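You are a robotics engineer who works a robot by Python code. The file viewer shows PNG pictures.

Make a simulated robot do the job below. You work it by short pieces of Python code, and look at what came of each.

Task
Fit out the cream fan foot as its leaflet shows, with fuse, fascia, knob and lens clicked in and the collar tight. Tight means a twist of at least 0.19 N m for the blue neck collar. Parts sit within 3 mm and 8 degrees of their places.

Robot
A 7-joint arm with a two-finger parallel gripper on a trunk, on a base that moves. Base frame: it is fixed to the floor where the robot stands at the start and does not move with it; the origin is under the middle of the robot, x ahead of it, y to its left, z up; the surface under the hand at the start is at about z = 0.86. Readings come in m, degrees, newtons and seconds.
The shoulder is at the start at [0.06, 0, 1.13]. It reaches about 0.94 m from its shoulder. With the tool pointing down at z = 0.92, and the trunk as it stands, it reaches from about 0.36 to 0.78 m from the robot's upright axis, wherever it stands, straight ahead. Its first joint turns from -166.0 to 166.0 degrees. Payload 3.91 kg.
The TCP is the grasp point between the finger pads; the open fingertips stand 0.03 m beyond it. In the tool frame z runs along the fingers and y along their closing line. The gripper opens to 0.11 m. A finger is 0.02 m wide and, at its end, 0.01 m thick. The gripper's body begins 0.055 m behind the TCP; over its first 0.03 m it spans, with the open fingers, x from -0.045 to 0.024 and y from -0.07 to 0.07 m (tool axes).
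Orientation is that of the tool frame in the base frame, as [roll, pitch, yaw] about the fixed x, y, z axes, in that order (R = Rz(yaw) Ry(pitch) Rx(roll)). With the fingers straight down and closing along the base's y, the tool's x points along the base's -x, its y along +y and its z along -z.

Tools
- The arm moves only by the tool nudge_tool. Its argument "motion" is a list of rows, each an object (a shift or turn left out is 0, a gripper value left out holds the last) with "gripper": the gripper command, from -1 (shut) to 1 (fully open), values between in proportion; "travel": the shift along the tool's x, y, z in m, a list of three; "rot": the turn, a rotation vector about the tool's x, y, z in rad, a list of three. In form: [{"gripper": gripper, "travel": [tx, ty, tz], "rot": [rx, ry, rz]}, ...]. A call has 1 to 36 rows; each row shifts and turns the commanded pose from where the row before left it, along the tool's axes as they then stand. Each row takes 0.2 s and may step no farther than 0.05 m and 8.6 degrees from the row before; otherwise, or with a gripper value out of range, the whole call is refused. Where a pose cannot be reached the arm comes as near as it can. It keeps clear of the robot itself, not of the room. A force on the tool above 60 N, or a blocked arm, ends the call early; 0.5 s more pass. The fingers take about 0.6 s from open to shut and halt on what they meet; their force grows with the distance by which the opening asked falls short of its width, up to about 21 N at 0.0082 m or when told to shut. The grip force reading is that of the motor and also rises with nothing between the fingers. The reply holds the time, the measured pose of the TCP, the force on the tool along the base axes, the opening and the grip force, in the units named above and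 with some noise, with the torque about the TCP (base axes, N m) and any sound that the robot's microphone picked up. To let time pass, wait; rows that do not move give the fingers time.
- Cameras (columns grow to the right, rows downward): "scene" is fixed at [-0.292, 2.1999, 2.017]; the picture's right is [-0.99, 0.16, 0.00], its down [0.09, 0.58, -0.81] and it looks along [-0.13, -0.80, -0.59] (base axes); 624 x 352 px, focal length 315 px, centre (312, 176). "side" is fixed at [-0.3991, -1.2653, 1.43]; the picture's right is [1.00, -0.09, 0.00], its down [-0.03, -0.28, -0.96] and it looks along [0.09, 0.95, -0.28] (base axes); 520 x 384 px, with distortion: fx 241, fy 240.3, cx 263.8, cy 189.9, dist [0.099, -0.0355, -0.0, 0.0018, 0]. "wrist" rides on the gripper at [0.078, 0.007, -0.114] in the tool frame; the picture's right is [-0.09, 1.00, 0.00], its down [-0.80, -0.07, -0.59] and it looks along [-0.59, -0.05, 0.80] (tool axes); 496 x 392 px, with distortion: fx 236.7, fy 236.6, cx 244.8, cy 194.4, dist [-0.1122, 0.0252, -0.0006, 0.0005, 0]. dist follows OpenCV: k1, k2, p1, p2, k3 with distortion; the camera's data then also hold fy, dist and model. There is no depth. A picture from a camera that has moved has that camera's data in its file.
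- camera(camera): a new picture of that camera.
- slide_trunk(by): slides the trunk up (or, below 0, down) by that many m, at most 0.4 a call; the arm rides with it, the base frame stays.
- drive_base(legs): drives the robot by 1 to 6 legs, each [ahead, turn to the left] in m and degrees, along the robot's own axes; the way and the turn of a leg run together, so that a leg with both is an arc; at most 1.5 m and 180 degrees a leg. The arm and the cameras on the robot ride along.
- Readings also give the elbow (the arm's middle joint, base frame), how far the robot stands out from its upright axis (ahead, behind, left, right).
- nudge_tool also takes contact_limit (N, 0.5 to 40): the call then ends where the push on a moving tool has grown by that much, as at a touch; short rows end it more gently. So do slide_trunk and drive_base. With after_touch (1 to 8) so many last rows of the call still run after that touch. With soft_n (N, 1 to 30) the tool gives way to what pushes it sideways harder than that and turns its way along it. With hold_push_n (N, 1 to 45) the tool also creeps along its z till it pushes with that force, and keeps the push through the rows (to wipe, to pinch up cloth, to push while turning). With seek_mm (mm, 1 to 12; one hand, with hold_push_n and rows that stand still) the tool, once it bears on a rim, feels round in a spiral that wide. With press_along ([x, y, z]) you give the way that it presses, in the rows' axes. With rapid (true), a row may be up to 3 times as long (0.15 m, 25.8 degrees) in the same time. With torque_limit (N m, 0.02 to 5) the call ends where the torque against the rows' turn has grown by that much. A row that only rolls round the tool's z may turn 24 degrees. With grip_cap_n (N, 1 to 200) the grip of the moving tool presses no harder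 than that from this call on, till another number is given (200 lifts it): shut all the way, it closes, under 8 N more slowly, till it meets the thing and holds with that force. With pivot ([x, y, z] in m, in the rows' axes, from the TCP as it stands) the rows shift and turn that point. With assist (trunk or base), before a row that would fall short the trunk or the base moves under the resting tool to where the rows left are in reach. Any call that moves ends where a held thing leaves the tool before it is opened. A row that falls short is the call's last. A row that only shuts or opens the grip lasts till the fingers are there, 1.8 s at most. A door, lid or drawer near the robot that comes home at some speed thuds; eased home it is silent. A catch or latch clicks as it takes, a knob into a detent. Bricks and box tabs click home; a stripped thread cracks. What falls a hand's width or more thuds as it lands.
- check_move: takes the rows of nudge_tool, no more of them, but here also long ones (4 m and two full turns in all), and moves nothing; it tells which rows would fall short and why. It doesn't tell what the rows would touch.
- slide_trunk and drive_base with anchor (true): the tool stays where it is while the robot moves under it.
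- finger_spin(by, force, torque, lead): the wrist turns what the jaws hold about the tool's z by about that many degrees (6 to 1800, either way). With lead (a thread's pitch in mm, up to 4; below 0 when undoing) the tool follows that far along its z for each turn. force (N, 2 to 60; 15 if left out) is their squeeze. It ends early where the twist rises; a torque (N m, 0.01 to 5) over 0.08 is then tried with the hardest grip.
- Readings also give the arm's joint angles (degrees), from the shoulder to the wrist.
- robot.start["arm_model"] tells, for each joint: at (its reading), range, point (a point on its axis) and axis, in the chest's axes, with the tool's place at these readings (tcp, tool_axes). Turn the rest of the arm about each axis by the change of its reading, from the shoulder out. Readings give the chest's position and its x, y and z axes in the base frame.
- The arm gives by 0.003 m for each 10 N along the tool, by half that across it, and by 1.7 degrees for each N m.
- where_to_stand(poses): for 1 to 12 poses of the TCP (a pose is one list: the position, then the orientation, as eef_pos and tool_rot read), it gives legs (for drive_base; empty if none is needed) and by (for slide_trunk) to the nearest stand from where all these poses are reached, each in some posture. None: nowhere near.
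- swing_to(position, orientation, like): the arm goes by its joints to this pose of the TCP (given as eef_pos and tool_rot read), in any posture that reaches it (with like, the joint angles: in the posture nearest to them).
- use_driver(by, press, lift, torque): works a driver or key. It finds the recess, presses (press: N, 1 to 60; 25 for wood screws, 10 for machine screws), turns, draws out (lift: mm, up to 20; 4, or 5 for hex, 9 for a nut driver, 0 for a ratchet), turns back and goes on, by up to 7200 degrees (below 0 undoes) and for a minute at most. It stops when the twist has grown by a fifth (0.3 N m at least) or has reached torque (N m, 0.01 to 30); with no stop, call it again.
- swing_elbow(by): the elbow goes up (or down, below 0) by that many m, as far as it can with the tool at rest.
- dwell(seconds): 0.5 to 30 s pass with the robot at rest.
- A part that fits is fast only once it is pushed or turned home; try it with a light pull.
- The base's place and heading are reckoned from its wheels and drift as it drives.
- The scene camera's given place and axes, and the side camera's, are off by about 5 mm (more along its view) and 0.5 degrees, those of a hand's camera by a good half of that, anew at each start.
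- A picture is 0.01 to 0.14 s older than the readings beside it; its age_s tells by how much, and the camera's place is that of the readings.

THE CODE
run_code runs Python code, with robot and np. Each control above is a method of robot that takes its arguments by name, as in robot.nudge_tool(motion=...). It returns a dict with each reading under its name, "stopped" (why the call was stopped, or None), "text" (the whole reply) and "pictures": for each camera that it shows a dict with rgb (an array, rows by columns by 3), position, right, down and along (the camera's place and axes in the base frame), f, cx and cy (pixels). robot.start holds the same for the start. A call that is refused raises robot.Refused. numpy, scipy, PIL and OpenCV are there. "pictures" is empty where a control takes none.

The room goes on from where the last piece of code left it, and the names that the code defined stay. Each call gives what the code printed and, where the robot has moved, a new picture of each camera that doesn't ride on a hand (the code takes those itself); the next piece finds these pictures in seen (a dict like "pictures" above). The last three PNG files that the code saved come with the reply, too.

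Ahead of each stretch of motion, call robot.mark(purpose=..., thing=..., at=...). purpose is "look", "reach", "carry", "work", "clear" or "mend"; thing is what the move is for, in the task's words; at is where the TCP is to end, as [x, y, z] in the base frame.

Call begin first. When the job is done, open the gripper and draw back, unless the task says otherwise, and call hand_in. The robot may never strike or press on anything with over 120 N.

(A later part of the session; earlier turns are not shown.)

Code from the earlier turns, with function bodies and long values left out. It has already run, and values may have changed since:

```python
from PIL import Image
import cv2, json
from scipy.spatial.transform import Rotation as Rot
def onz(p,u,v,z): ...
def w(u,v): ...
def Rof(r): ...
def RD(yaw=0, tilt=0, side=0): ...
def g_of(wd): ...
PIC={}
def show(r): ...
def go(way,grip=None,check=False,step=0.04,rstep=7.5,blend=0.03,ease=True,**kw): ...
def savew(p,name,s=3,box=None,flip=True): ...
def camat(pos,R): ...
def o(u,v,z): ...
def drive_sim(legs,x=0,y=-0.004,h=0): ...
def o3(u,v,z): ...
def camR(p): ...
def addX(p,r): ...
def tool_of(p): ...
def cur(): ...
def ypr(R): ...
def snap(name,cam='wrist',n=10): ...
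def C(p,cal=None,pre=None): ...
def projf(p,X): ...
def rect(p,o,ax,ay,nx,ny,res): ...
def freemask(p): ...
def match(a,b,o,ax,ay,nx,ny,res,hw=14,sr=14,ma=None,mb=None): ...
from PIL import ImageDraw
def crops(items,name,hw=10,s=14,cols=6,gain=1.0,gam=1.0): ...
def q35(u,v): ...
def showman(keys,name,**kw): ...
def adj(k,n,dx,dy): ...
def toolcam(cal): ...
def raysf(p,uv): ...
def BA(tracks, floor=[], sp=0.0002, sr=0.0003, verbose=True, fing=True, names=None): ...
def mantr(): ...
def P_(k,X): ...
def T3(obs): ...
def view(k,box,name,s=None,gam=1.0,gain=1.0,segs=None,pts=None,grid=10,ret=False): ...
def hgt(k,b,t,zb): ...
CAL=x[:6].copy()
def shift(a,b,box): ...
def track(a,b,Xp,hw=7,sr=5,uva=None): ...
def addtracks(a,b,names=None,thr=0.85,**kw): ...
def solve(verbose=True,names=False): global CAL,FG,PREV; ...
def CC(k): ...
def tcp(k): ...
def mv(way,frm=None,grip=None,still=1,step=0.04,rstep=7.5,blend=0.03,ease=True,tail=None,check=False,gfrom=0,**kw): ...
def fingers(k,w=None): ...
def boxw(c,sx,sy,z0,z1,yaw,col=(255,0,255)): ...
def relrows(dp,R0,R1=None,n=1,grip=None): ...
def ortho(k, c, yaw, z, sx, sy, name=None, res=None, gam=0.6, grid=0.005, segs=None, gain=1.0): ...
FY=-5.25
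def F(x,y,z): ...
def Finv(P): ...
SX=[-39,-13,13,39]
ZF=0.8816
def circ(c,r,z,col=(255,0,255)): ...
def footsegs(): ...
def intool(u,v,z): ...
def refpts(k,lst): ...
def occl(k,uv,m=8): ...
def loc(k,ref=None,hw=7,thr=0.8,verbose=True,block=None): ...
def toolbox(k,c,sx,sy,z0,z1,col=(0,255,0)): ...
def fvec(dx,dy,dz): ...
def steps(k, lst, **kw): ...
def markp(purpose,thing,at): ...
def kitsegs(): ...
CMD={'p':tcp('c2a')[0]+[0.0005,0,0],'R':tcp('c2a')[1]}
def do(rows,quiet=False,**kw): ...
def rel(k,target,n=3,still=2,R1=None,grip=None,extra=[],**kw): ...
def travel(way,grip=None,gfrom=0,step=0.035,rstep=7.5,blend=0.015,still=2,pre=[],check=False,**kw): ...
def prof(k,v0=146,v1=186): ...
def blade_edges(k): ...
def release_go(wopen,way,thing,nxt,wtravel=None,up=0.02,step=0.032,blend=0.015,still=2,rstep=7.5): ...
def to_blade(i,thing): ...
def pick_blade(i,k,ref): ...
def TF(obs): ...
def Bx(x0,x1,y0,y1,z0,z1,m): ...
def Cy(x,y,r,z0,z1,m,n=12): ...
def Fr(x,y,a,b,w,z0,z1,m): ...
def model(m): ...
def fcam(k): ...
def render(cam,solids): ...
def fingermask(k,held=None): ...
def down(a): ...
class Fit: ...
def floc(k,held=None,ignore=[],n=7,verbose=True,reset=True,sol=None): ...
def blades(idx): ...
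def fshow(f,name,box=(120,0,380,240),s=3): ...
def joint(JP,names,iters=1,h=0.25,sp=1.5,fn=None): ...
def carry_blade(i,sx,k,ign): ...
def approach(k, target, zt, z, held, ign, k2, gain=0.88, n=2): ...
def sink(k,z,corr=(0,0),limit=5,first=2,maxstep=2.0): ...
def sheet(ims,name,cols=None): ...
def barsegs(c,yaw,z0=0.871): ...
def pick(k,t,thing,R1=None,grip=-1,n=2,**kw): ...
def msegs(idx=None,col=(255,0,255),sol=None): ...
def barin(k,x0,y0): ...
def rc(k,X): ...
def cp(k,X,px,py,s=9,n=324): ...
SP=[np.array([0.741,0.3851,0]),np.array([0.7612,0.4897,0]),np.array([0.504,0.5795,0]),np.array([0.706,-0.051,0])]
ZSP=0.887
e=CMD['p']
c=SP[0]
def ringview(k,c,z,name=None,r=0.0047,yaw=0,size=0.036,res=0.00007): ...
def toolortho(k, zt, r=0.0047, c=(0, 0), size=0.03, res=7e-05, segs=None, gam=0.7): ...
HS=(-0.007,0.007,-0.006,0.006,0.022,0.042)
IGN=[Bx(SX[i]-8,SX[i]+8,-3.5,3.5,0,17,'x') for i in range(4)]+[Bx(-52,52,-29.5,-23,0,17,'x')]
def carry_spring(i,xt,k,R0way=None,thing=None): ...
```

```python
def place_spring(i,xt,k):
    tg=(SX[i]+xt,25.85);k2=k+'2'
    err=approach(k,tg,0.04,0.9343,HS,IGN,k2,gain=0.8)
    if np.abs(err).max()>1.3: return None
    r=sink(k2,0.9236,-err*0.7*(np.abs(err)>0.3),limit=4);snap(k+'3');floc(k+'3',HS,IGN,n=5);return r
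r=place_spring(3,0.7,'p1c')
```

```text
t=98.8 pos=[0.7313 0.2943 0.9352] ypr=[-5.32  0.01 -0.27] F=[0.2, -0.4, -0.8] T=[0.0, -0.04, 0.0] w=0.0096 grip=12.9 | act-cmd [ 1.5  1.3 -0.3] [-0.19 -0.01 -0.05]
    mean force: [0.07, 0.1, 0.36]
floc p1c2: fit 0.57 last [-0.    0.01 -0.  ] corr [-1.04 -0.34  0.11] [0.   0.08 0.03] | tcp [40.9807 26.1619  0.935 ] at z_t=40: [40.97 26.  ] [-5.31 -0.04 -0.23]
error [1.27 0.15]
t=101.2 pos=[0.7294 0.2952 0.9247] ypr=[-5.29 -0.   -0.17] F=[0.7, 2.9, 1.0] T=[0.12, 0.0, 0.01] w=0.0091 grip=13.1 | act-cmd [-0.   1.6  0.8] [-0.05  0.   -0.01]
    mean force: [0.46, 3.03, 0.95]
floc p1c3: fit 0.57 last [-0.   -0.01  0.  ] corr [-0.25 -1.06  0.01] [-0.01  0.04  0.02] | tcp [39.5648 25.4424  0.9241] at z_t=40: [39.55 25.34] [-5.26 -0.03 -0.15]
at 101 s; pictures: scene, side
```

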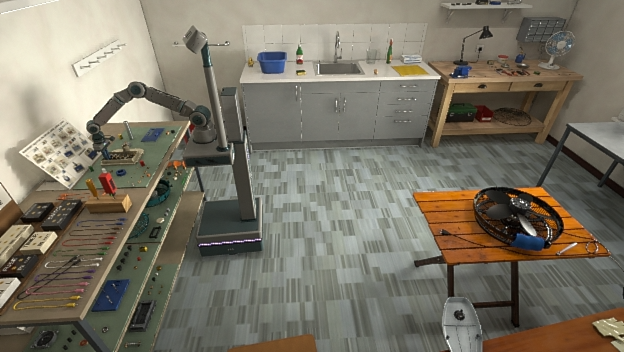

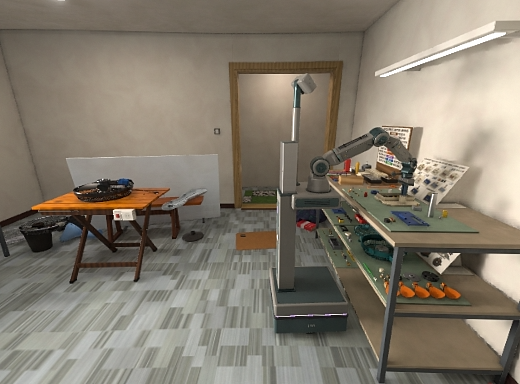

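```python
im0=toolortho('p1c3',0.0243,0.005,(0.0007,0.0002))
def to_spring(j,thing,yaw=FY,z=0.966,mid=[]):
    e=CMD['p'];c=SP[j];d=(c-e)*[1,1,0];d/=np.linalg.norm(d)
    r=release_go(0.0145,[(e*[1,1,0]+d*0.005+[0,0,z],RD(FY))]+mid+[(c-d*0.005+[0,0,z],RD(yaw)),(c+[0,0,0.945],RD(yaw)),(c+[0,0,0.929],RD(yaw))],thing,f'spring {j+1}',wtravel=0.019,step=0.03)
    k=f'p{j+1}a';snap(k);print(tcp(k)[0]);return k
k=to_spring(1,'spring 1')
sheet([im0,ringview(k,SP[1],ZSP,r=0.005),view(k,(150,60,350,230),None,s=2.5,gam=0.8,grid=20,ret=True)],'a.png')
```

```text
opened 0.0143 [0.8, 1.3, 0.3]
t=104.5 pos=[0.7603 0.4892 0.9278] ypr=[-5.31 -0.03 -0.27] F=[0.0, 0.5, -0.7] T=[0.03, -0.01, -0.01] w=0.0194 grip=0.0 | act-cmd [-0.9 -0.5 -1.2] [-0.27  0.03 -0.06]
    mean force: [-0.38, -0.06, -0.04]
[0.7605 0.4895 0.9279]
at 105 s; pictures: scene, side, a.png
```

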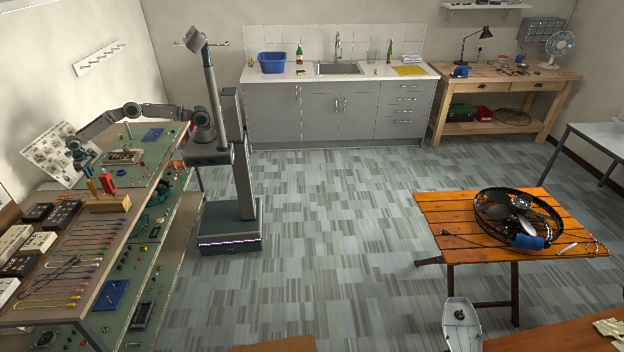

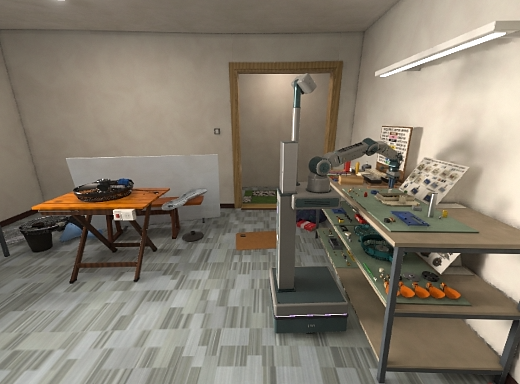

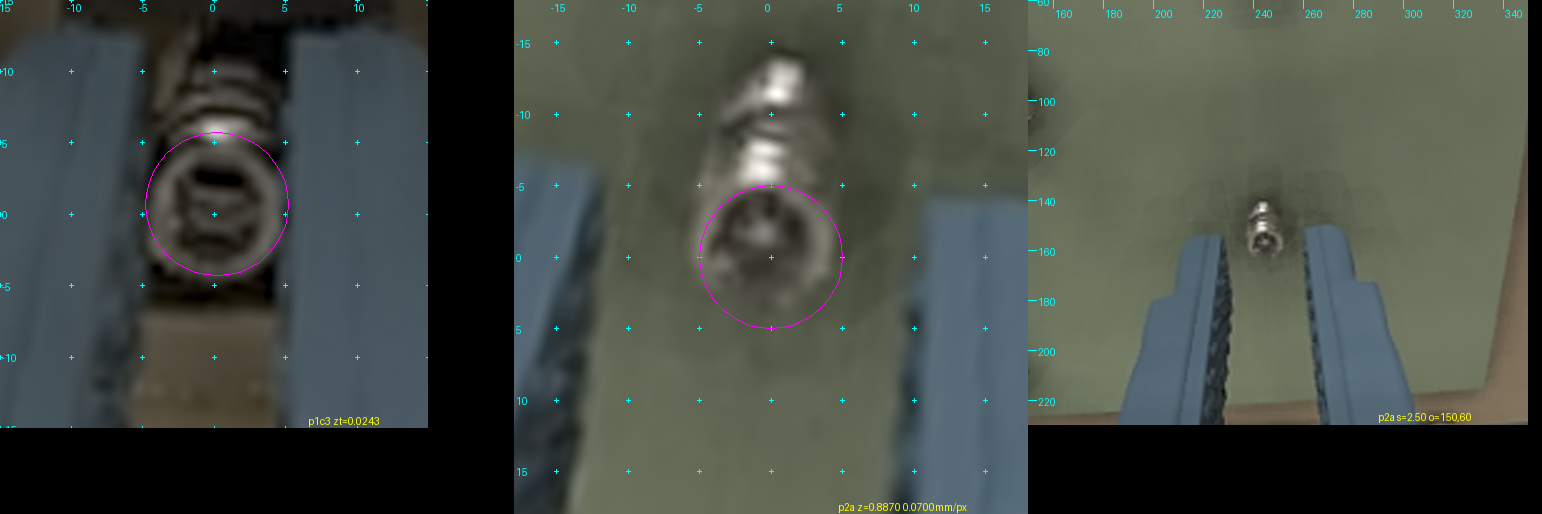

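```python
r=pick('p2a',SP[1]+[-0.0009,-0.0009,0.9113],'spring 2',grip=g_of(0.004))
snap('p2b')
if r['gripper_width']>0.008:
    f=carry_spring(2,0.3,'p2c',thing='spring 2')
    sheet([toolortho('p2b',0.0243,0.005,(0,0.0002)),toolortho('p2c',0.0243,0.005,(0,0.0002)),toolortho('p2c',0.0403,0.005,(0,0.0002))],'a.png')
```

```text
shift [ -0.2  -0.7 -16.6]
t=106.2 pos=[0.7619 0.4891 0.9115] ypr=[-5.35 -0.01 -0.27] F=[1.4, -1.2, 0.2] T=[-0.03, 0.03, 0.02] w=0.0095 grip=13.5 | act-cmd [ 1.2  0.2 -0.4] [-0.2   0.   -0.08]
    mean force: [0.08, -0.08, 0.02]
t=109.3 pos=[0.7017 0.2947 0.938 ] ypr=[-5.27  0.08  0.39] F=[1.0, -0.6, 0.5] T=[-0.02, -0.02, 0.0] w=0.0094 grip=13.7 | act-cmd [-1.1 -2.   0.5] [ 0.39 -0.08 -0.02]
    mean force: [-0.26, 0.35, -0.1]
floc p2c: fit 0.52 last [ 0.01  0.   -0.  ] corr [ 0.28 -0.41  0.72] [-0.03 -0.    0.07] | tcp [12.7201 23.9285  0.9379] at z_t=40: [12.71 24.18] [-5.26  0.02  0.35]
at 109 s; pictures: scene, side, a.png
```

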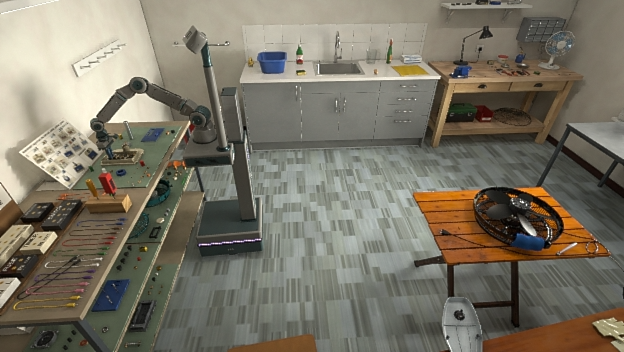

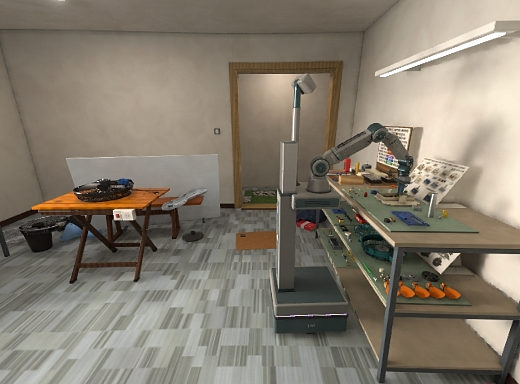

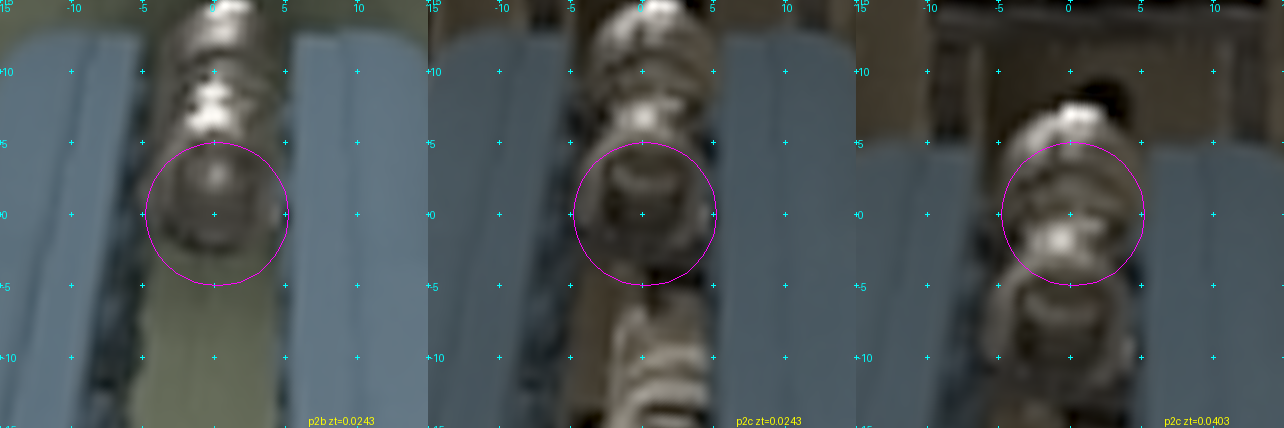

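```python
IGN+=[Cy(39,26,6,0,19,'x')]
r=place_spring(2,1.8,'p2c')
```

```text
t=110.3 pos=[0.704  0.297  0.9352] ypr=[-5.27  0.07  0.35] F=[-0.2, -0.2, 1.3] T=[0.0, 0.0, 0.0] w=0.0094 grip=14.1 | act-cmd [-0.1 -0.2  1.1] [ 0.25 -0.05 -0.02]
    mean force: [-0.52, 0.09, 0.06]
floc p2c2: fit 0.52 last [ 0.04  0.   -0.  ] corr [ 0.6  0.2 -0. ] [ 0.03 -0.    0.07] | tcp [14.8712 26.4995  0.9351] at z_t=40: [14.85 26.74] [-5.27  0.    0.34]
error [0.05 0.89]
t=112.7 pos=[0.7051 0.2968 0.9232] ypr=[-5.27  0.07  0.24] F=[-0.8, -1.6, 2.9] T=[-0.09, 0.03, -0.02] w=0.0094 grip=13.3 | act-cmd [1.  0.3 0.2] [ 0.09 -0.04 -0.01]
    mean force: [-0.42, -1.54, 2.43]
floc p2c3: fit 0.53 last [-0.01  0.01  0.01] corr [-0.86 -0.05  0.01] [-0.02  0.04  0.07] | tcp [14.6603 26.4134  0.9232] at z_t=40: [14.63 26.53] [-5.27 -0.03  0.18]
at 113 s; pictures: scene, side
```

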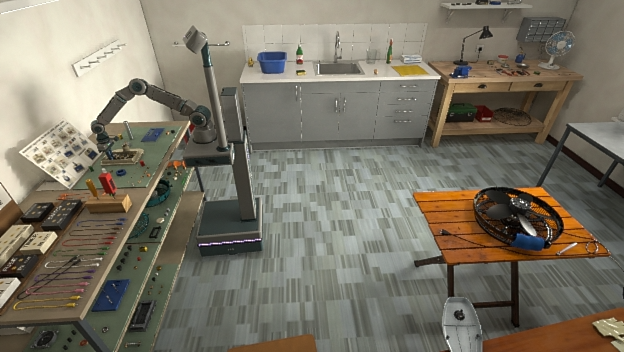

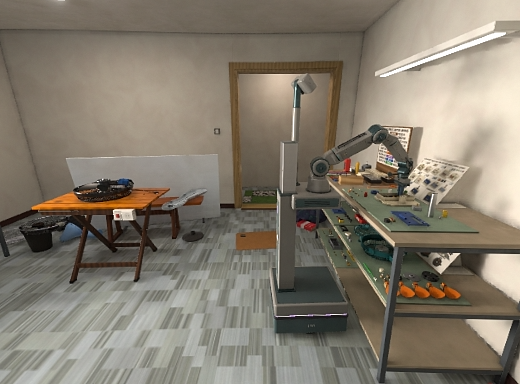

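```python
k=to_spring(2,'spring 2')
sheet([ringview(k,SP[2],0.888,r=0.005),view(k,(150,60,350,230),None,s=2.5,gam=0.8,grid=20,ret=True)],'a.png')
```

```text
opened 0.0142 [-0.1, 0.6, -0.7]
t=117.2 pos=[0.5043 0.58   0.9302] ypr=[-5.29 -0.01  0.09] F=[-0.5, 0.3, 0.5] T=[0.03, 0.01, -0.02] w=0.0192 grip=0.1 | act-cmd [0.3 0.5 1.2] [ 0.09  0.01 -0.04]
    mean force: [0.13, 0.32, 0.12]
[0.5045 0.5802 0.9304]
at 117 s; pictures: scene, side, a.png
```

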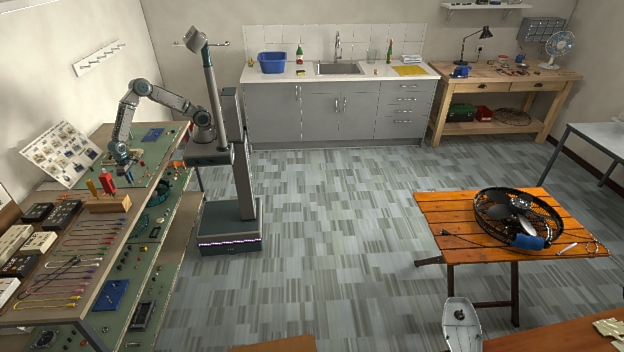

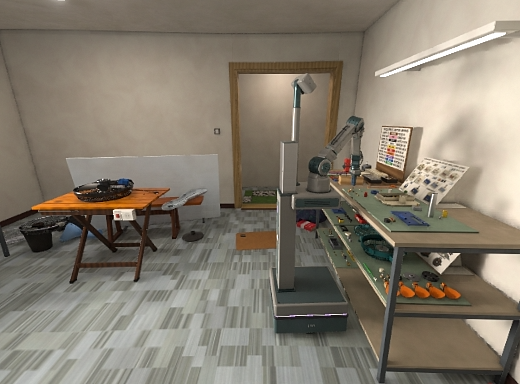

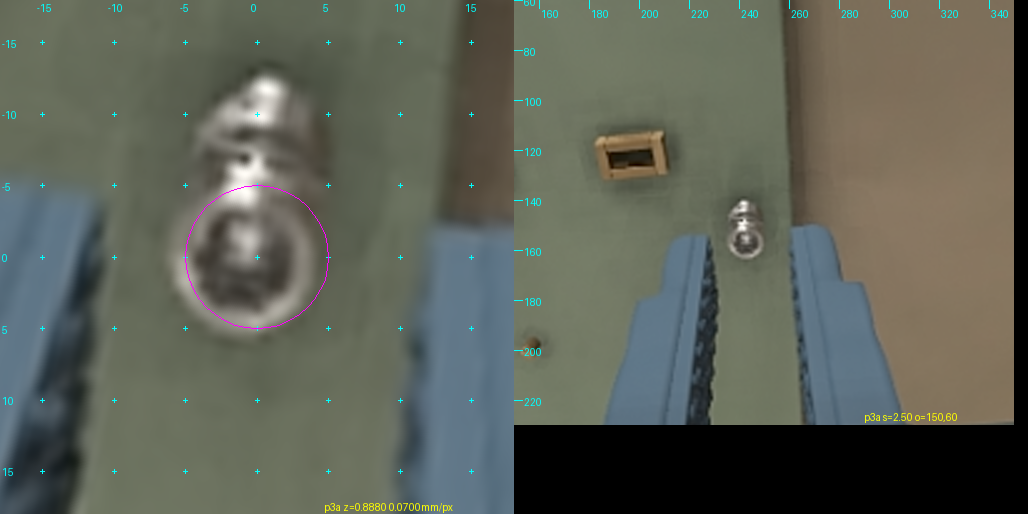

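```python
r=pick('p3a',SP[2]+[0.0001,-0.0011,0.9115],'spring 3',grip=g_of(0.004))
snap('p3b');IGN+=[Cy(13,26,6,0,19,'x')]
if r['gripper_width']>0.008:
    f=carry_spring(1,0.5,'p3c',thing='spring 3')
    sheet([toolortho('p3b',0.0233,0.005,(0,0.0002)),toolortho('p3c',0.0233,0.005,(0,0.0002)),toolortho('p3c',0.0403,0.005,(0,0.0002))],'a.png')
```

```text
shift [ -0.4  -1.8 -18.9]
t=119.0 pos=[0.5034 0.578  0.9106] ypr=[-5.3   0.02  0.1 ] F=[0.1, 0.2, 1.4] T=[0.0, -0.03, 0.0] w=0.0098 grip=13.6 | act-cmd [-0.3  0.2  0.1] [ 0.08 -0.03 -0.04]
    mean force: [0.24, -0.06, -0.12]
t=122.9 pos=[0.6765 0.2965 0.9363] ypr=[-5.22  0.16 -0.02] F=[0.4, -0.1, -0.2] T=[0.0, 0.01, 0.0] w=0.0097 grip=13.1 | act-cmd [-0.6 -2.5 -1.2] [-0.02 -0.16  0.03]
    mean force: [-0.24, 0.19, -0.13]
floc p3c: fit 0.60 last [-0.01 -0.01 -0.  ] corr [-0.44  0.45 -1.07] [-0.01  0.01  0.09] | tcp [-13.2862  23.7865   0.9361] at z_t=40: [-13.2   23.77] [-5.15  0.12 -0.03]
at 123 s; pictures: scene, side, a.png
```

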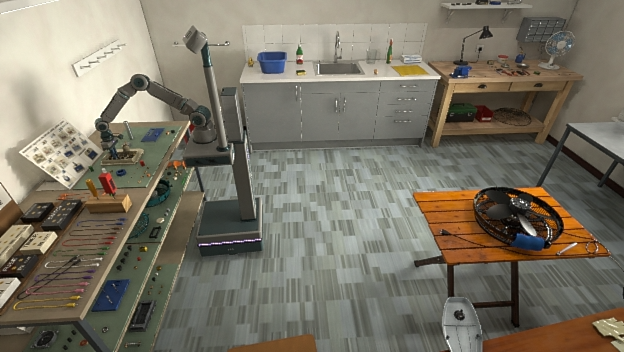

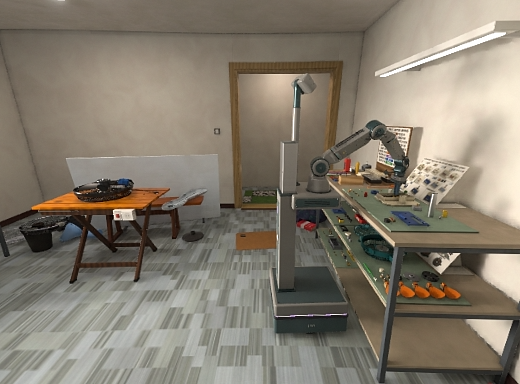

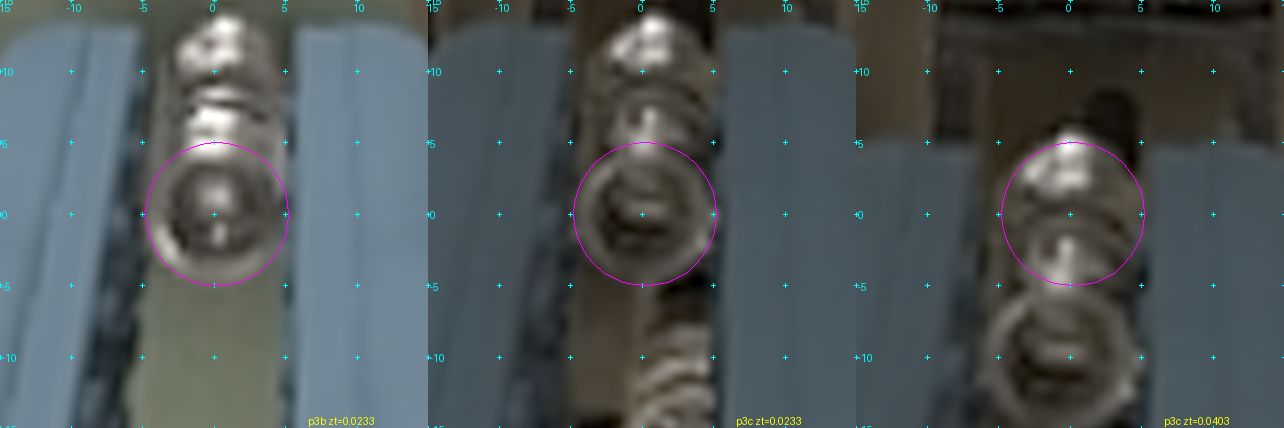

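```python
r=place_spring(1,0.25,'p3c')
```

```text
t=124.0 pos=[0.6764 0.2994 0.9349] ypr=[-5.08  0.12  0.02] F=[-0.8, 0.3, -0.1] T=[-0.01, 0.0, -0.03] w=0.0097 grip=12.1 | act-cmd [-1.  -0.4 -0.4] [ 0.03 -0.08  0.16]
    mean force: [0.42, -0.18, 0.2]
floc p3c2: fit 0.61 last [ 0.01 -0.    0.  ] corr [0.62 0.03 0.49] [-0.04  0.04  0.03] | tcp [-13.012   26.8228   0.935 ] at z_t=40: [-12.94  26.84] [-5.14  0.11  0.02]
error [-0.19  0.99]
t=126.8 pos=[0.6783 0.2995 0.9239] ypr=[-5.24 -0.2  -0.05] F=[-1.3, -3.1, 0.2] T=[-0.07, 0.03, -0.01] w=0.0097 grip=13.2 | act-cmd [1.3 0.6 0.2] [-0.06  0.26 -0.04]
    mean force: [-1.28, -1.99, 0.3]
floc p3c3: fit 0.57 last [-0.09  0.02  0.02] corr [-0.87  0.25 -0.33] [-0.08 -0.04  0.03] | tcp [-11.8949  26.679    0.9238] at z_t=40: [-11.99  26.59] [-5.15 -0.14 -0.11]
at 127 s; pictures: scene, side
```

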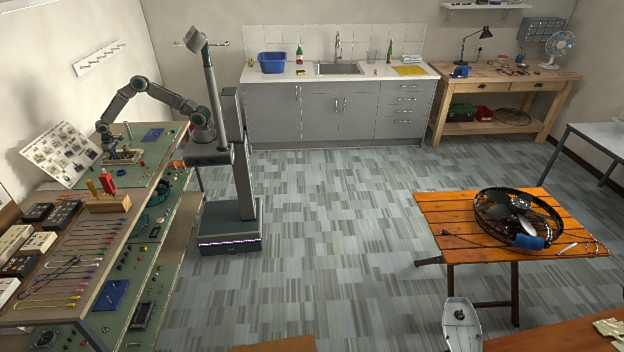

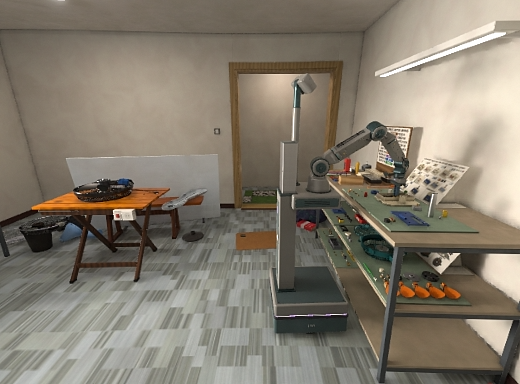

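```python
TUBE=np.array([0.6788,-0.0194,0]);SP[3]=np.array([0.7045,-0.055,0])
print('tube top',T3([('ov1',20+237/10-.5,120+886/10-.5)]+[]) if False else '',[onz(CC('ov1'),20+237/10-.5,120+886/10-.5,z).round(4).tolist() for z in (1.0,1.01,1.02)])
def grasp_pose(c,z,R,pt=(0.003,0.0003,0.03)): return np.array([c[0],c[1],z])-R.apply(pt)
for yaw,th in [(100,20),(95,20),(105,18)]:
    R4=RD(yaw,th);g=grasp_pose(SP[3],0.882,R4);e=CMD['p']
    print(yaw,th,g,end=' ')
    travel([(e+[0,0,0.04],RD(FY)),((0.67,0.15,1.065),RD(45,8)),(g*[1,1,0]+[0,0,1.065],R4),(g,R4)],check=True)
```

```text
tube top  [[0.6845, -0.0284, 1.0], [0.676, -0.0144, 1.01], [0.6675, -0.0004, 1.02]]
100 20 [ 0.7061 -0.0623  0.9112] 24 every row is in reach
95 20 [ 0.7054 -0.0624  0.9112] 23 every row is in reach
105 18 [ 0.7065 -0.0611  0.9115] 24 every row is in reach
at 127 s; pictures: scene, side
```

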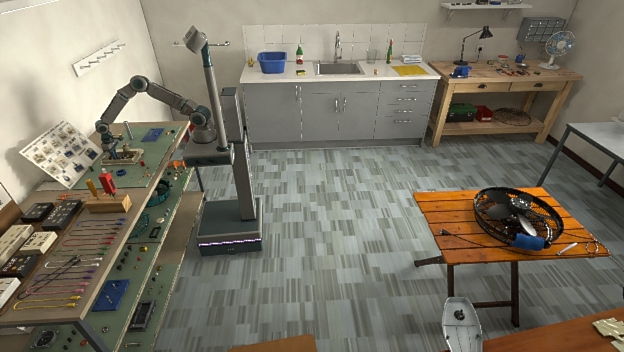

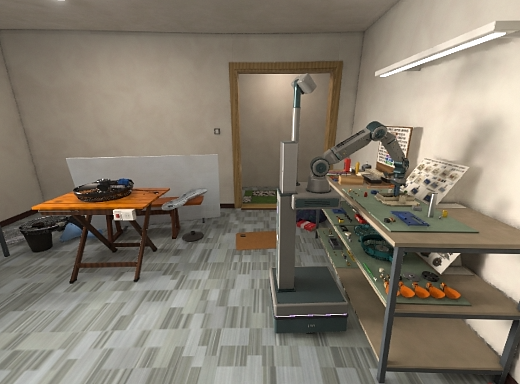

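```python
R4=RD(100,20);g=grasp_pose(SP[3],0.882,R4);e=CMD['p']
r=release_go(0.0145,[(e+[0,-0.004,0.045],RD(FY+3)),((0.68,0.13,1.06),RD(52,10)),(g*[1,1,0]+[0,0,1.062],R4)],'spring 3','spring 4',wtravel=0.019,step=0.035,blend=0.03)
snap('p4a')
view('p4a',(0,0,496,250),'a.png',s=3.2,gam=0.8,grid=20,segs=circ(SP[3],0.005,0.888)+circ(TUBE,0.013,0.871)+circ(TUBE,0.013,1.009))
```

```text
opened 0.015 [-1.1, 0.0, 0.7]
t=131.6 pos=[ 0.7063 -0.0621  1.063 ] ypr=[100.07  -3.43  19.89] F=[0.0, -0.2, -0.3] T=[0.02, -0.03, -0.02] w=0.0188 grip=0.1 | act-cmd [0.2 0.2 1. ] [0.21 0.   0.06]
    mean force: [0.06, -0.47, 0.19]
at 132 s; pictures: scene, side, a.png
```

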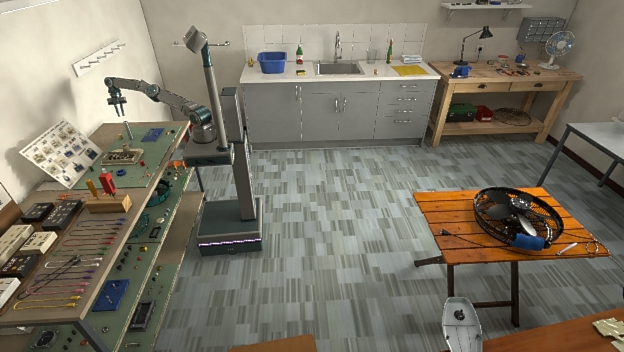

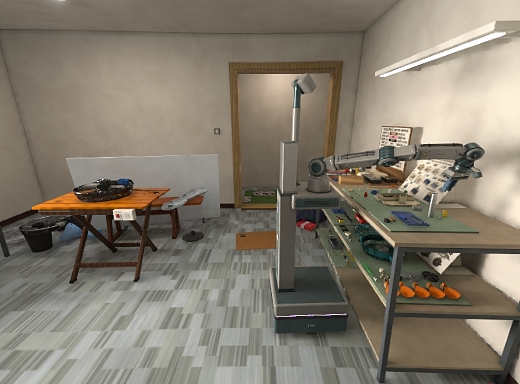

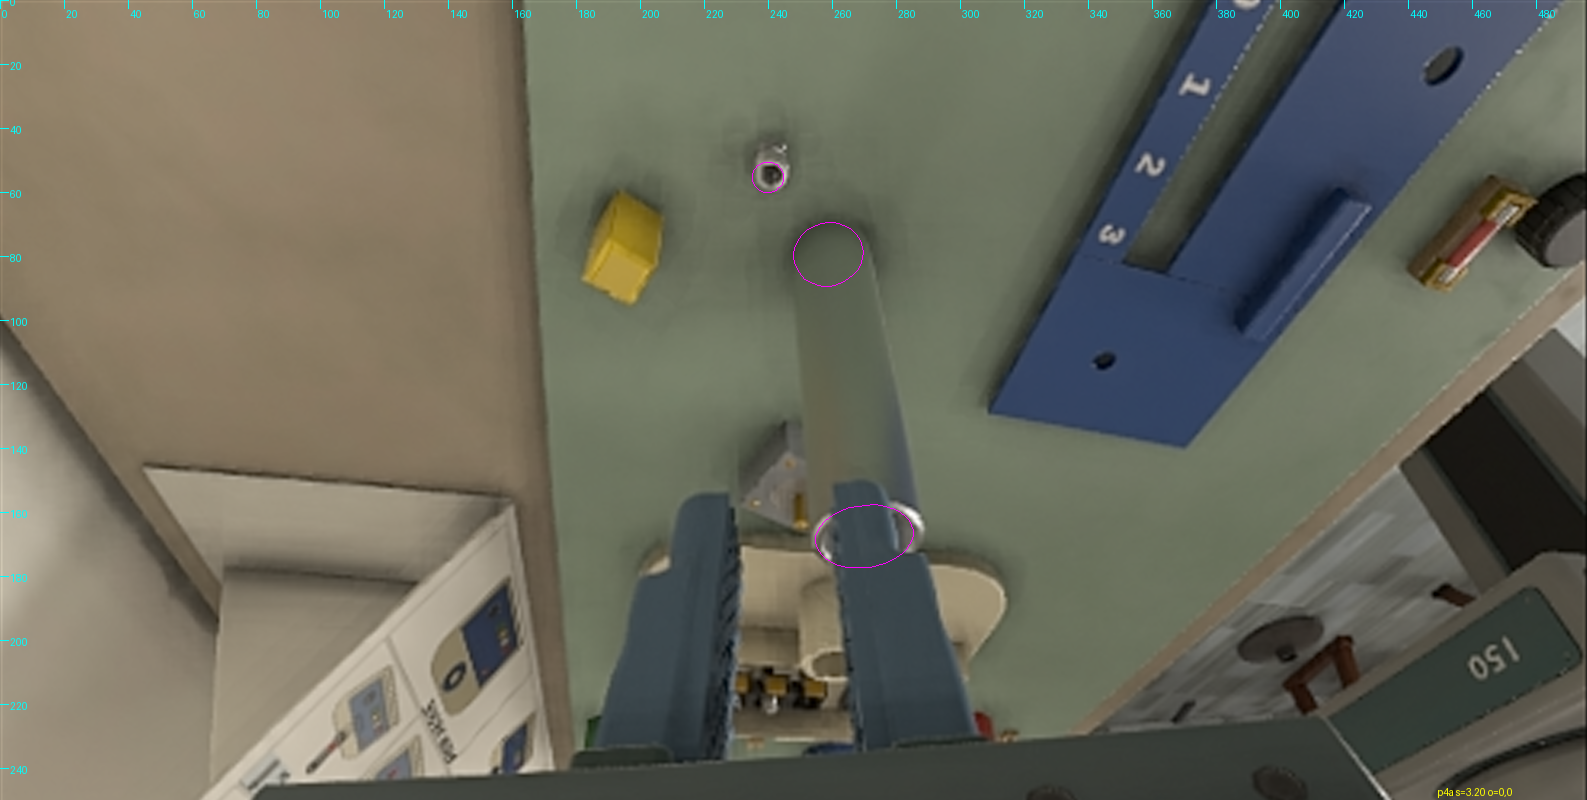

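```python
c=onz(CC('p4a'),241.0,54.3,0.888);print(c);SP[3]=c*[1,1,0]
g=grasp_pose(SP[3],0.882,R4);markp('reach','spring 4',g)
r=travel([(g+[0,0,0.018],R4)],step=0.02)
snap('p4b');print(tcp('p4b')[0],g)
sheet([ringview('p4b',SP[3],0.888,r=0.005,yaw=100),view('p4b',(150,60,400,250),None,s=2.5,gam=0.8,grid=20,ret=True)],'a.png')
```

```text
[ 0.7036 -0.0563  0.888 ]
t=133.7 pos=[ 0.7065 -0.0638  0.9295] ypr=[100.06  -3.5   19.91] F=[-0.2, 0.6, -0.2] T=[0.03, 0.03, -0.02] w=0.0188 grip=0.1 | act-cmd [ 1.3 -0.2  0.3] [0.23 0.07 0.07]
    mean force: [-0.06, 0.09, 0.19]
[ 0.707  -0.0628  0.9293] [ 0.7052 -0.0636  0.9112]
at 134 s; pictures: scene, side, a.png
```

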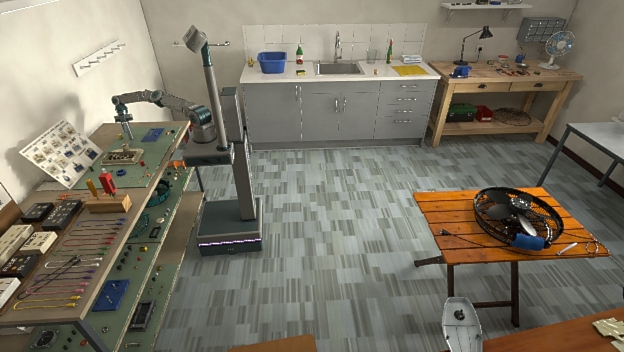

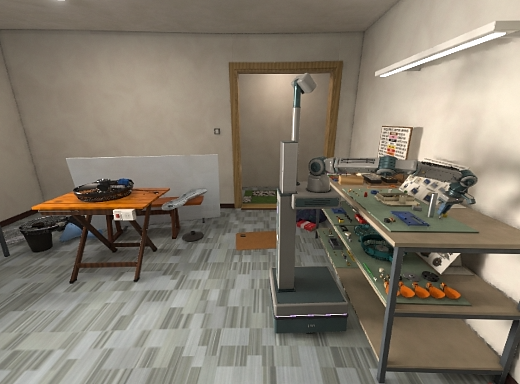

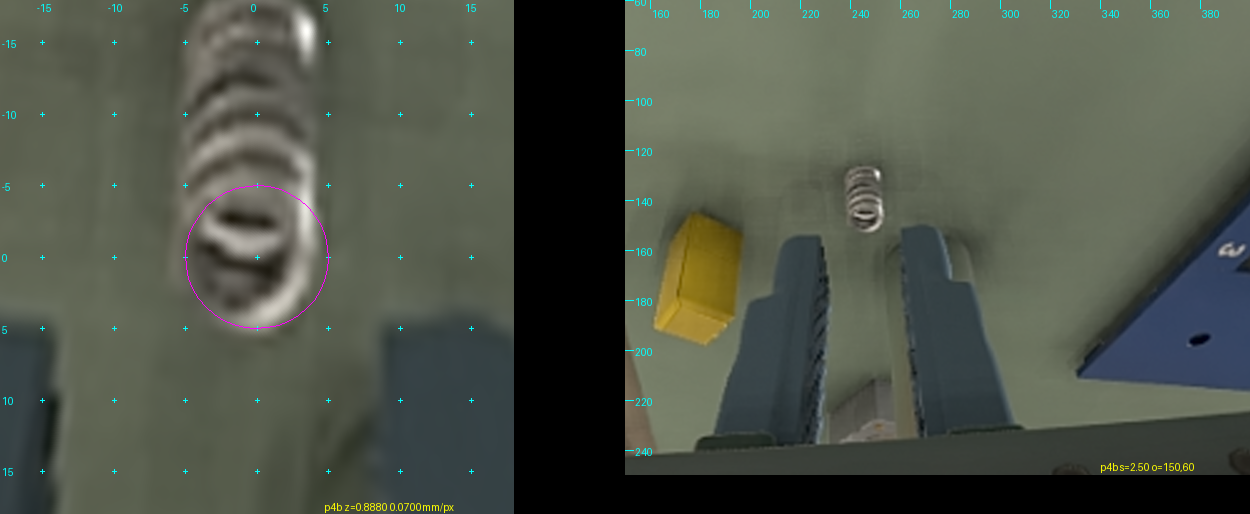

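```python
c=SP[3]+[0.00085,0.00035,0];e,R=tcp('p4b');g=grasp_pose(c,0.8818,R)
r=pick('p4b',g,'spring 4',grip=g_of(0.004));snap('p4c');IGN+=[Cy(-13,26,6,0,19,'x')]
e,R=tcp('p4c');Rg=R;print(e)
ims=[ringview('p4c',c,0.888,r=0.005,yaw=100),ringview('p4c',c,0.871,r=0.005,yaw=100)]
PB=R.inv().apply(c+[0,0,0.871]-e);print('bottom in tool',PB)
if r['gripper_width']>0.008:
    R5=RD(FY,20);t=F(-39,25.95,0.8985)-R5.apply(PB);markp('carry','spring 4',t-[0,0,0.012]);p0=CMD['p']
    travel([(p0*[1,1,0]+[0,0,1.065],R4),((0.695,0.02,1.07),RD(82,20)),(t*[1,1,0]+[0.002,-0.03,1.0],RD(FY+4,20)),(t+[0,0,0.025],R5),(t,R5)],step=0.032,blend=0.018)
    HS2=(-0.006,0.014,-0.006,0.006,0.02,0.043)
    snap('p4d');f=floc('p4d',HS2,IGN);e,R=tcp('p4d');b=e+R.apply(PB);print('bottom',Finv(b))
    ims+=[ringview('p4d',b,b[2]+0.017,r=0.005,yaw=FY),ringview('p4d',b,b[2],r=0.005,yaw=FY)]
sheet(ims,'a.png',2)
```

```text
shift [ -0.9  -0.5 -18.3]
t=135.4 pos=[ 0.706  -0.0639  0.9115] ypr=[100.04  -3.53  19.35] F=[-0.3, 0.6, -1.4] T=[0.01, -0.01, 0.01] w=0.0094 grip=14.1 | act-cmd [1.3 0.4 0.5] [-0.38  0.09  0.08]
    mean force: [0.14, -0.07, -0.02]
[ 0.7059 -0.0624  0.9115]
bottom in tool [0.0074 0.0002 0.0404]
t=140.8 pos=[0.6428 0.302  0.9392] ypr=[-5.48 20.03 -1.83] F=[0.5, -0.1, 0.1] T=[0.03, -0.03, 0.01] w=0.0094 grip=13.9 | act-cmd [-1.   0.   0.2] [ 0.04 -0.12 -0.21]
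    mean force: [0.25, -0.23, 0.25]
floc p4d: fit 0.57 last [0. 0. 0.] corr [-0.91  0.41  0.64] [-0.02  0.   -0.03] | tcp [-47.5327  25.9634   0.9393] at z_t=40: [-33.83  25.97] [-5.47 19.94 -1.78]
bottom [-40.6404  26.22     0.8988]
at 141 s; pictures: scene, side, a.png
```

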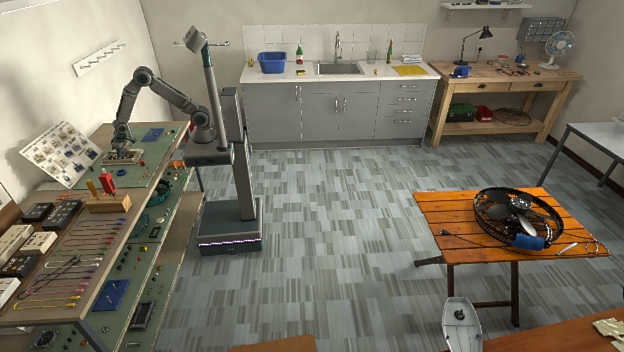

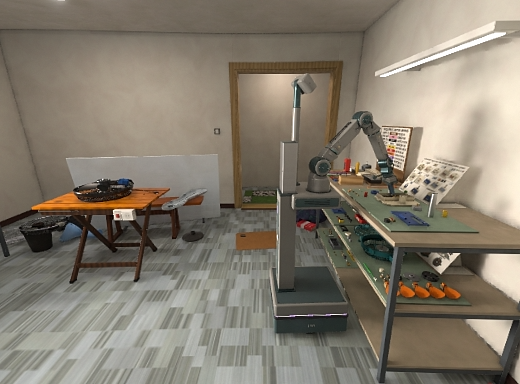

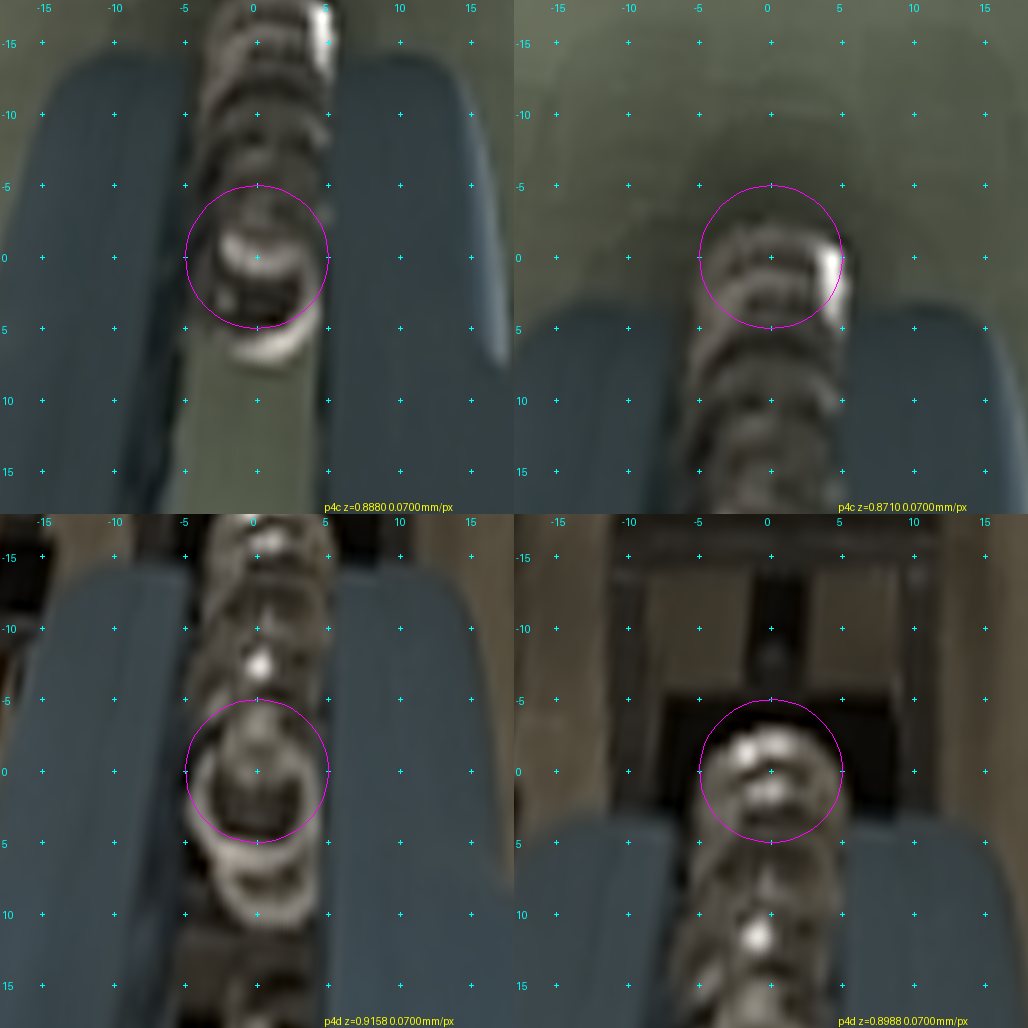

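```python
e,R=tcp('p4d');PB=R.inv().apply(e+R.apply(PB)+fvec(1.6,0,0)-e)
r=steps('p4d',[(0.1,-0.25,-2),(0,0,-1.8),(0,0,-1),(0,0,0),(0,0,0)]);snap('p4e');f=floc('p4e',HS2,IGN);e,R=tcp('p4e');b=Finv(e+R.apply(PB));print('bottom',b)
err=b[:2]-[-39,26.0]
if np.abs(err).max()<1.3:
    r=sink('p4e',0.9245,-err*0.7*(np.abs(err)>0.3),limit=4);snap('p4f');f=floc('p4f',HS2,IGN,n=5);e,R=tcp('p4f');b=e+R.apply(PB);print('bottom',Finv(b))
    sheet([ringview('p4f',b,b[2]+0.017,r=0.005,yaw=FY),view('p4f',(150,60,400,250),None,s=2.5,gam=0.7,grid=20,ret=True)],'a.png')
```

```text
t=141.8 pos=[0.643  0.3017 0.9345] ypr=[-5.51 19.94 -1.82] F=[-0.8, 0.7, 1.2] T=[-0.02, 0.0, 0.0] w=0.0094 grip=13.7 | act-cmd [-0.6 -0.   0.2] [ 0.05 -0.   -0.19]
    mean force: [-0.56, 0.14, -0.06]
floc p4e: fit 0.57 last [-0.   -0.01 -0.01] corr [-0.27 -0.71 -0.84] [-0.01  0.02  0.07] | tcp [-46.9349  25.5844   0.9344] at z_t=40: [-33.23  25.62] [-5.45 19.95 -1.75]
bottom [-38.4382  25.8627   0.8939]
t=144.0 pos=[0.6424 0.3016 0.9237] ypr=[-5.47 19.94 -1.85] F=[-1.2, 0.2, 0.8] T=[0.0, 0.01, -0.01] w=0.0094 grip=13.5 | act-cmd [-0.6 -0.1 -0.7] [-0.01 -0.   -0.12]
    mean force: [-0.81, -0.1, 0.27]
floc p4f: fit 0.56 last [ 0.04 -0.09  0.03] corr [ 1.22 -0.1  -0.64] [0.03 0.1  0.03] | tcp [-47.1512  25.5159   0.9239] at z_t=40: [-33.5   25.51] [-5.42 19.87 -1.79]
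bottom [-38.7116  25.7556   0.8834]
at 144 s; pictures: scene, side, a.png
```

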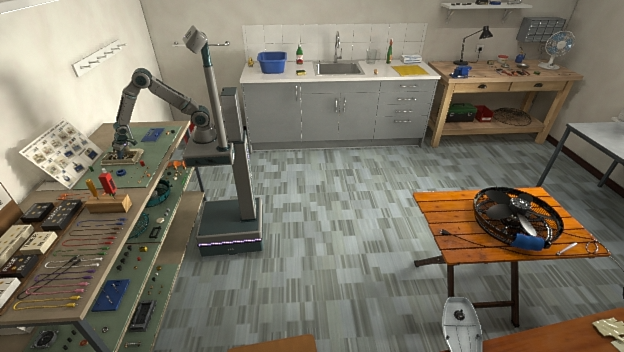

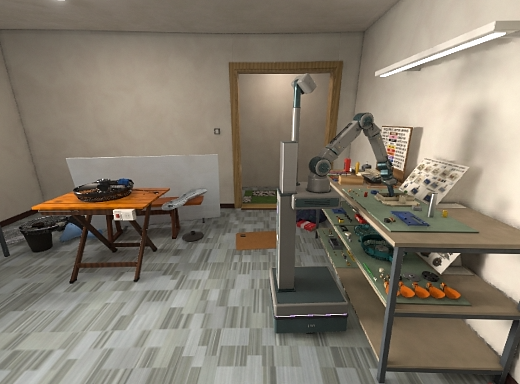

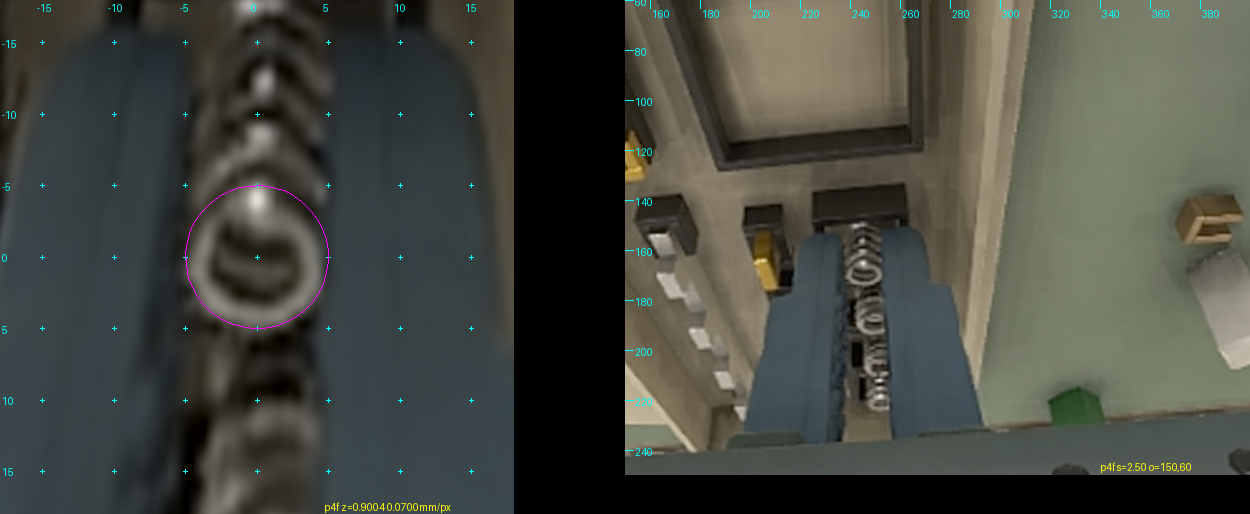

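```python
def sq(c,a,yaw,z,col=(255,0,255)): return boxw(c,a,a,None,z,yaw,col)
print('white top corner',T3([('p1a',150+(1105-600)/3,60+176/3),('s4a',1760/3.63,380/3.63),('ov3',*q35(1503,338))]))
KEY={'red':[np.array([0.5030,0.3700,0]),0],'white':[np.array([0.7120,0.4210,0]),0],'yellow':[np.array([0.7540,-0.0270,0]),0],'green':[np.array([0.8010,0.3790,0]),0]}
ims=[ortho(k,KEY[n][0],0,0.907,0.04,0.04,res=0.0001,gam=0.7) for n,k in [('red','c1c'),('red','ov3'),('white','p1a'),('white','p1b'),('yellow','p4a'),('yellow','p4b'),('green','s4a'),('green','ov3')]]
sheet(ims,'a.png',4)
```

```text
white top corner (array([0.7119, 0.4264, 0.9141]), [0.0032, 0.0029, 0.0033])
at 144 s; pictures: a.png
```

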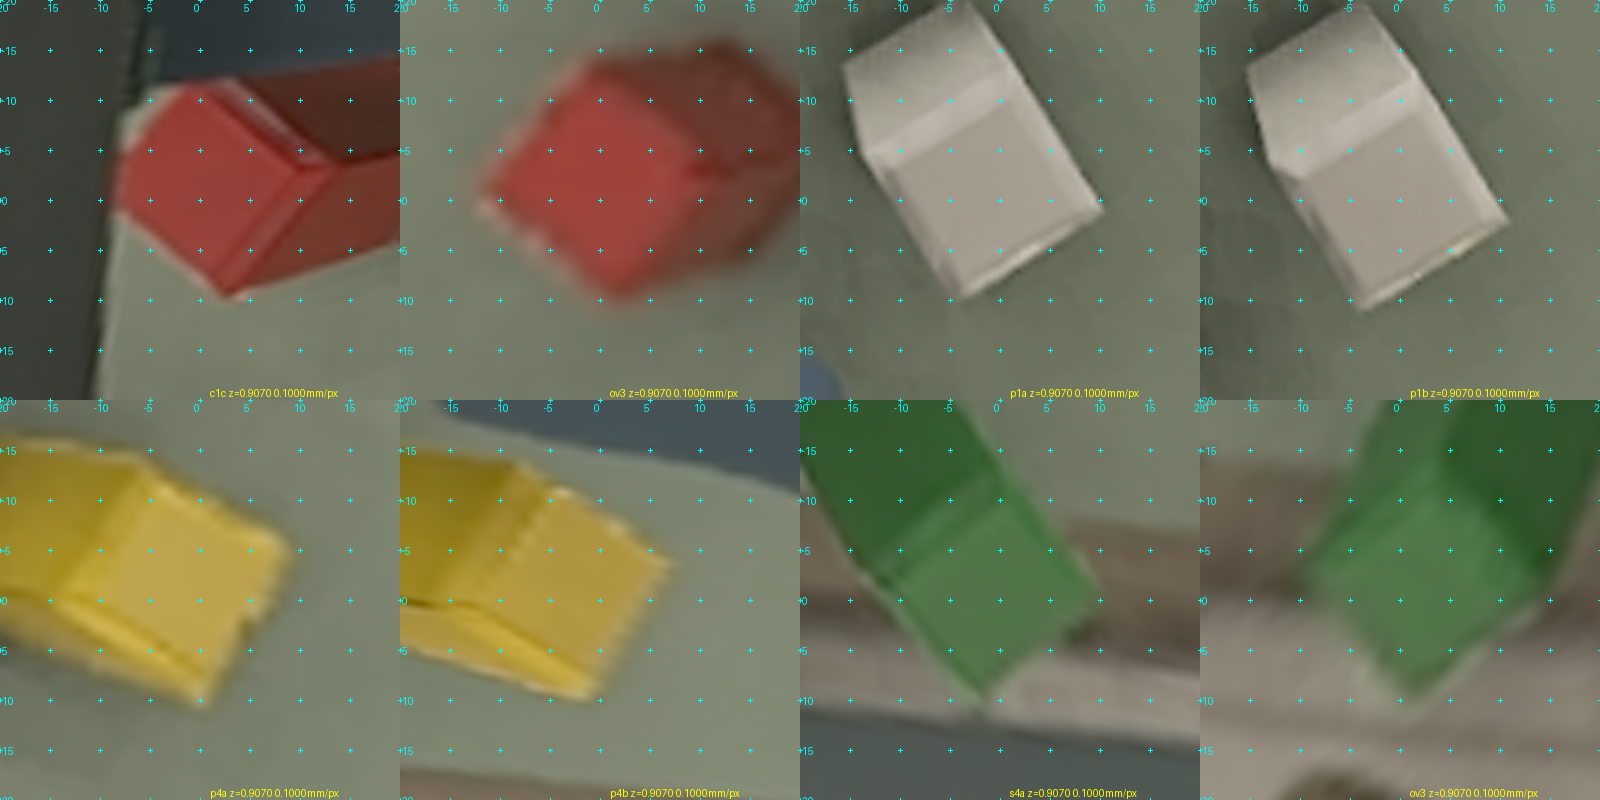

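```python
KEY={'red':[np.array([0.5022,0.3692,0]),-35.5],'white':[np.array([0.7112,0.4202,0]),31.6],'yellow':[np.array([0.7525,-0.0275,0]),-33],'green':[np.array([0.8015,0.3795,0]),-50]}
ZK=0.905
def keyview(k,n,dc=(0,0),dy=0):
    c,yaw=KEY[n];c=c+Rot.from_euler('z',yaw,degrees=True).apply([dc[0]/1e3,dc[1]/1e3,0])
    return [ortho(k,c,yaw,ZK-0.0015,0.04,0.04,res=0.00008,gam=0.7,segs=sq(c,0.018,yaw+dy,0)),ortho(k,c,yaw,0.871,0.04,0.04,res=0.00008,gam=0.7,segs=sq(c,0.018,yaw+dy,0))]
c,yaw=KEY['red'];e=CMD['p']
r=release_go(0.0145,[(e*[1,1,0]+[-0.004,0.002,0.968],RD(FY-2,18)),(c+[0.006,-0.003,0.972],RD(yaw)),(c+[0,0,0.946],RD(yaw))],'spring 4','red key',wtravel=0.030,step=0.028)
snap('kra');print(tcp('kra')[0]);sheet(keyview('kra','red'),'a.png')
```

```text
opened 0.0143 [0.1, 1.1, 0.1]
t=147.1 pos=[0.501  0.3691 0.9445] ypr=[-35.4    0.07  -0.17] F=[-0.2, 0.3, 0.3] T=[0.01, 0.01, 0.0] w=0.0301 grip=0.1 | act-cmd [-1.2 -0.1 -1.5] [-0.17 -0.07  0.1 ]
    mean force: [-0.25, 0.27, -0.35]
[0.5001 0.3694 0.9451]
at 147 s; pictures: scene, side, a.png
```

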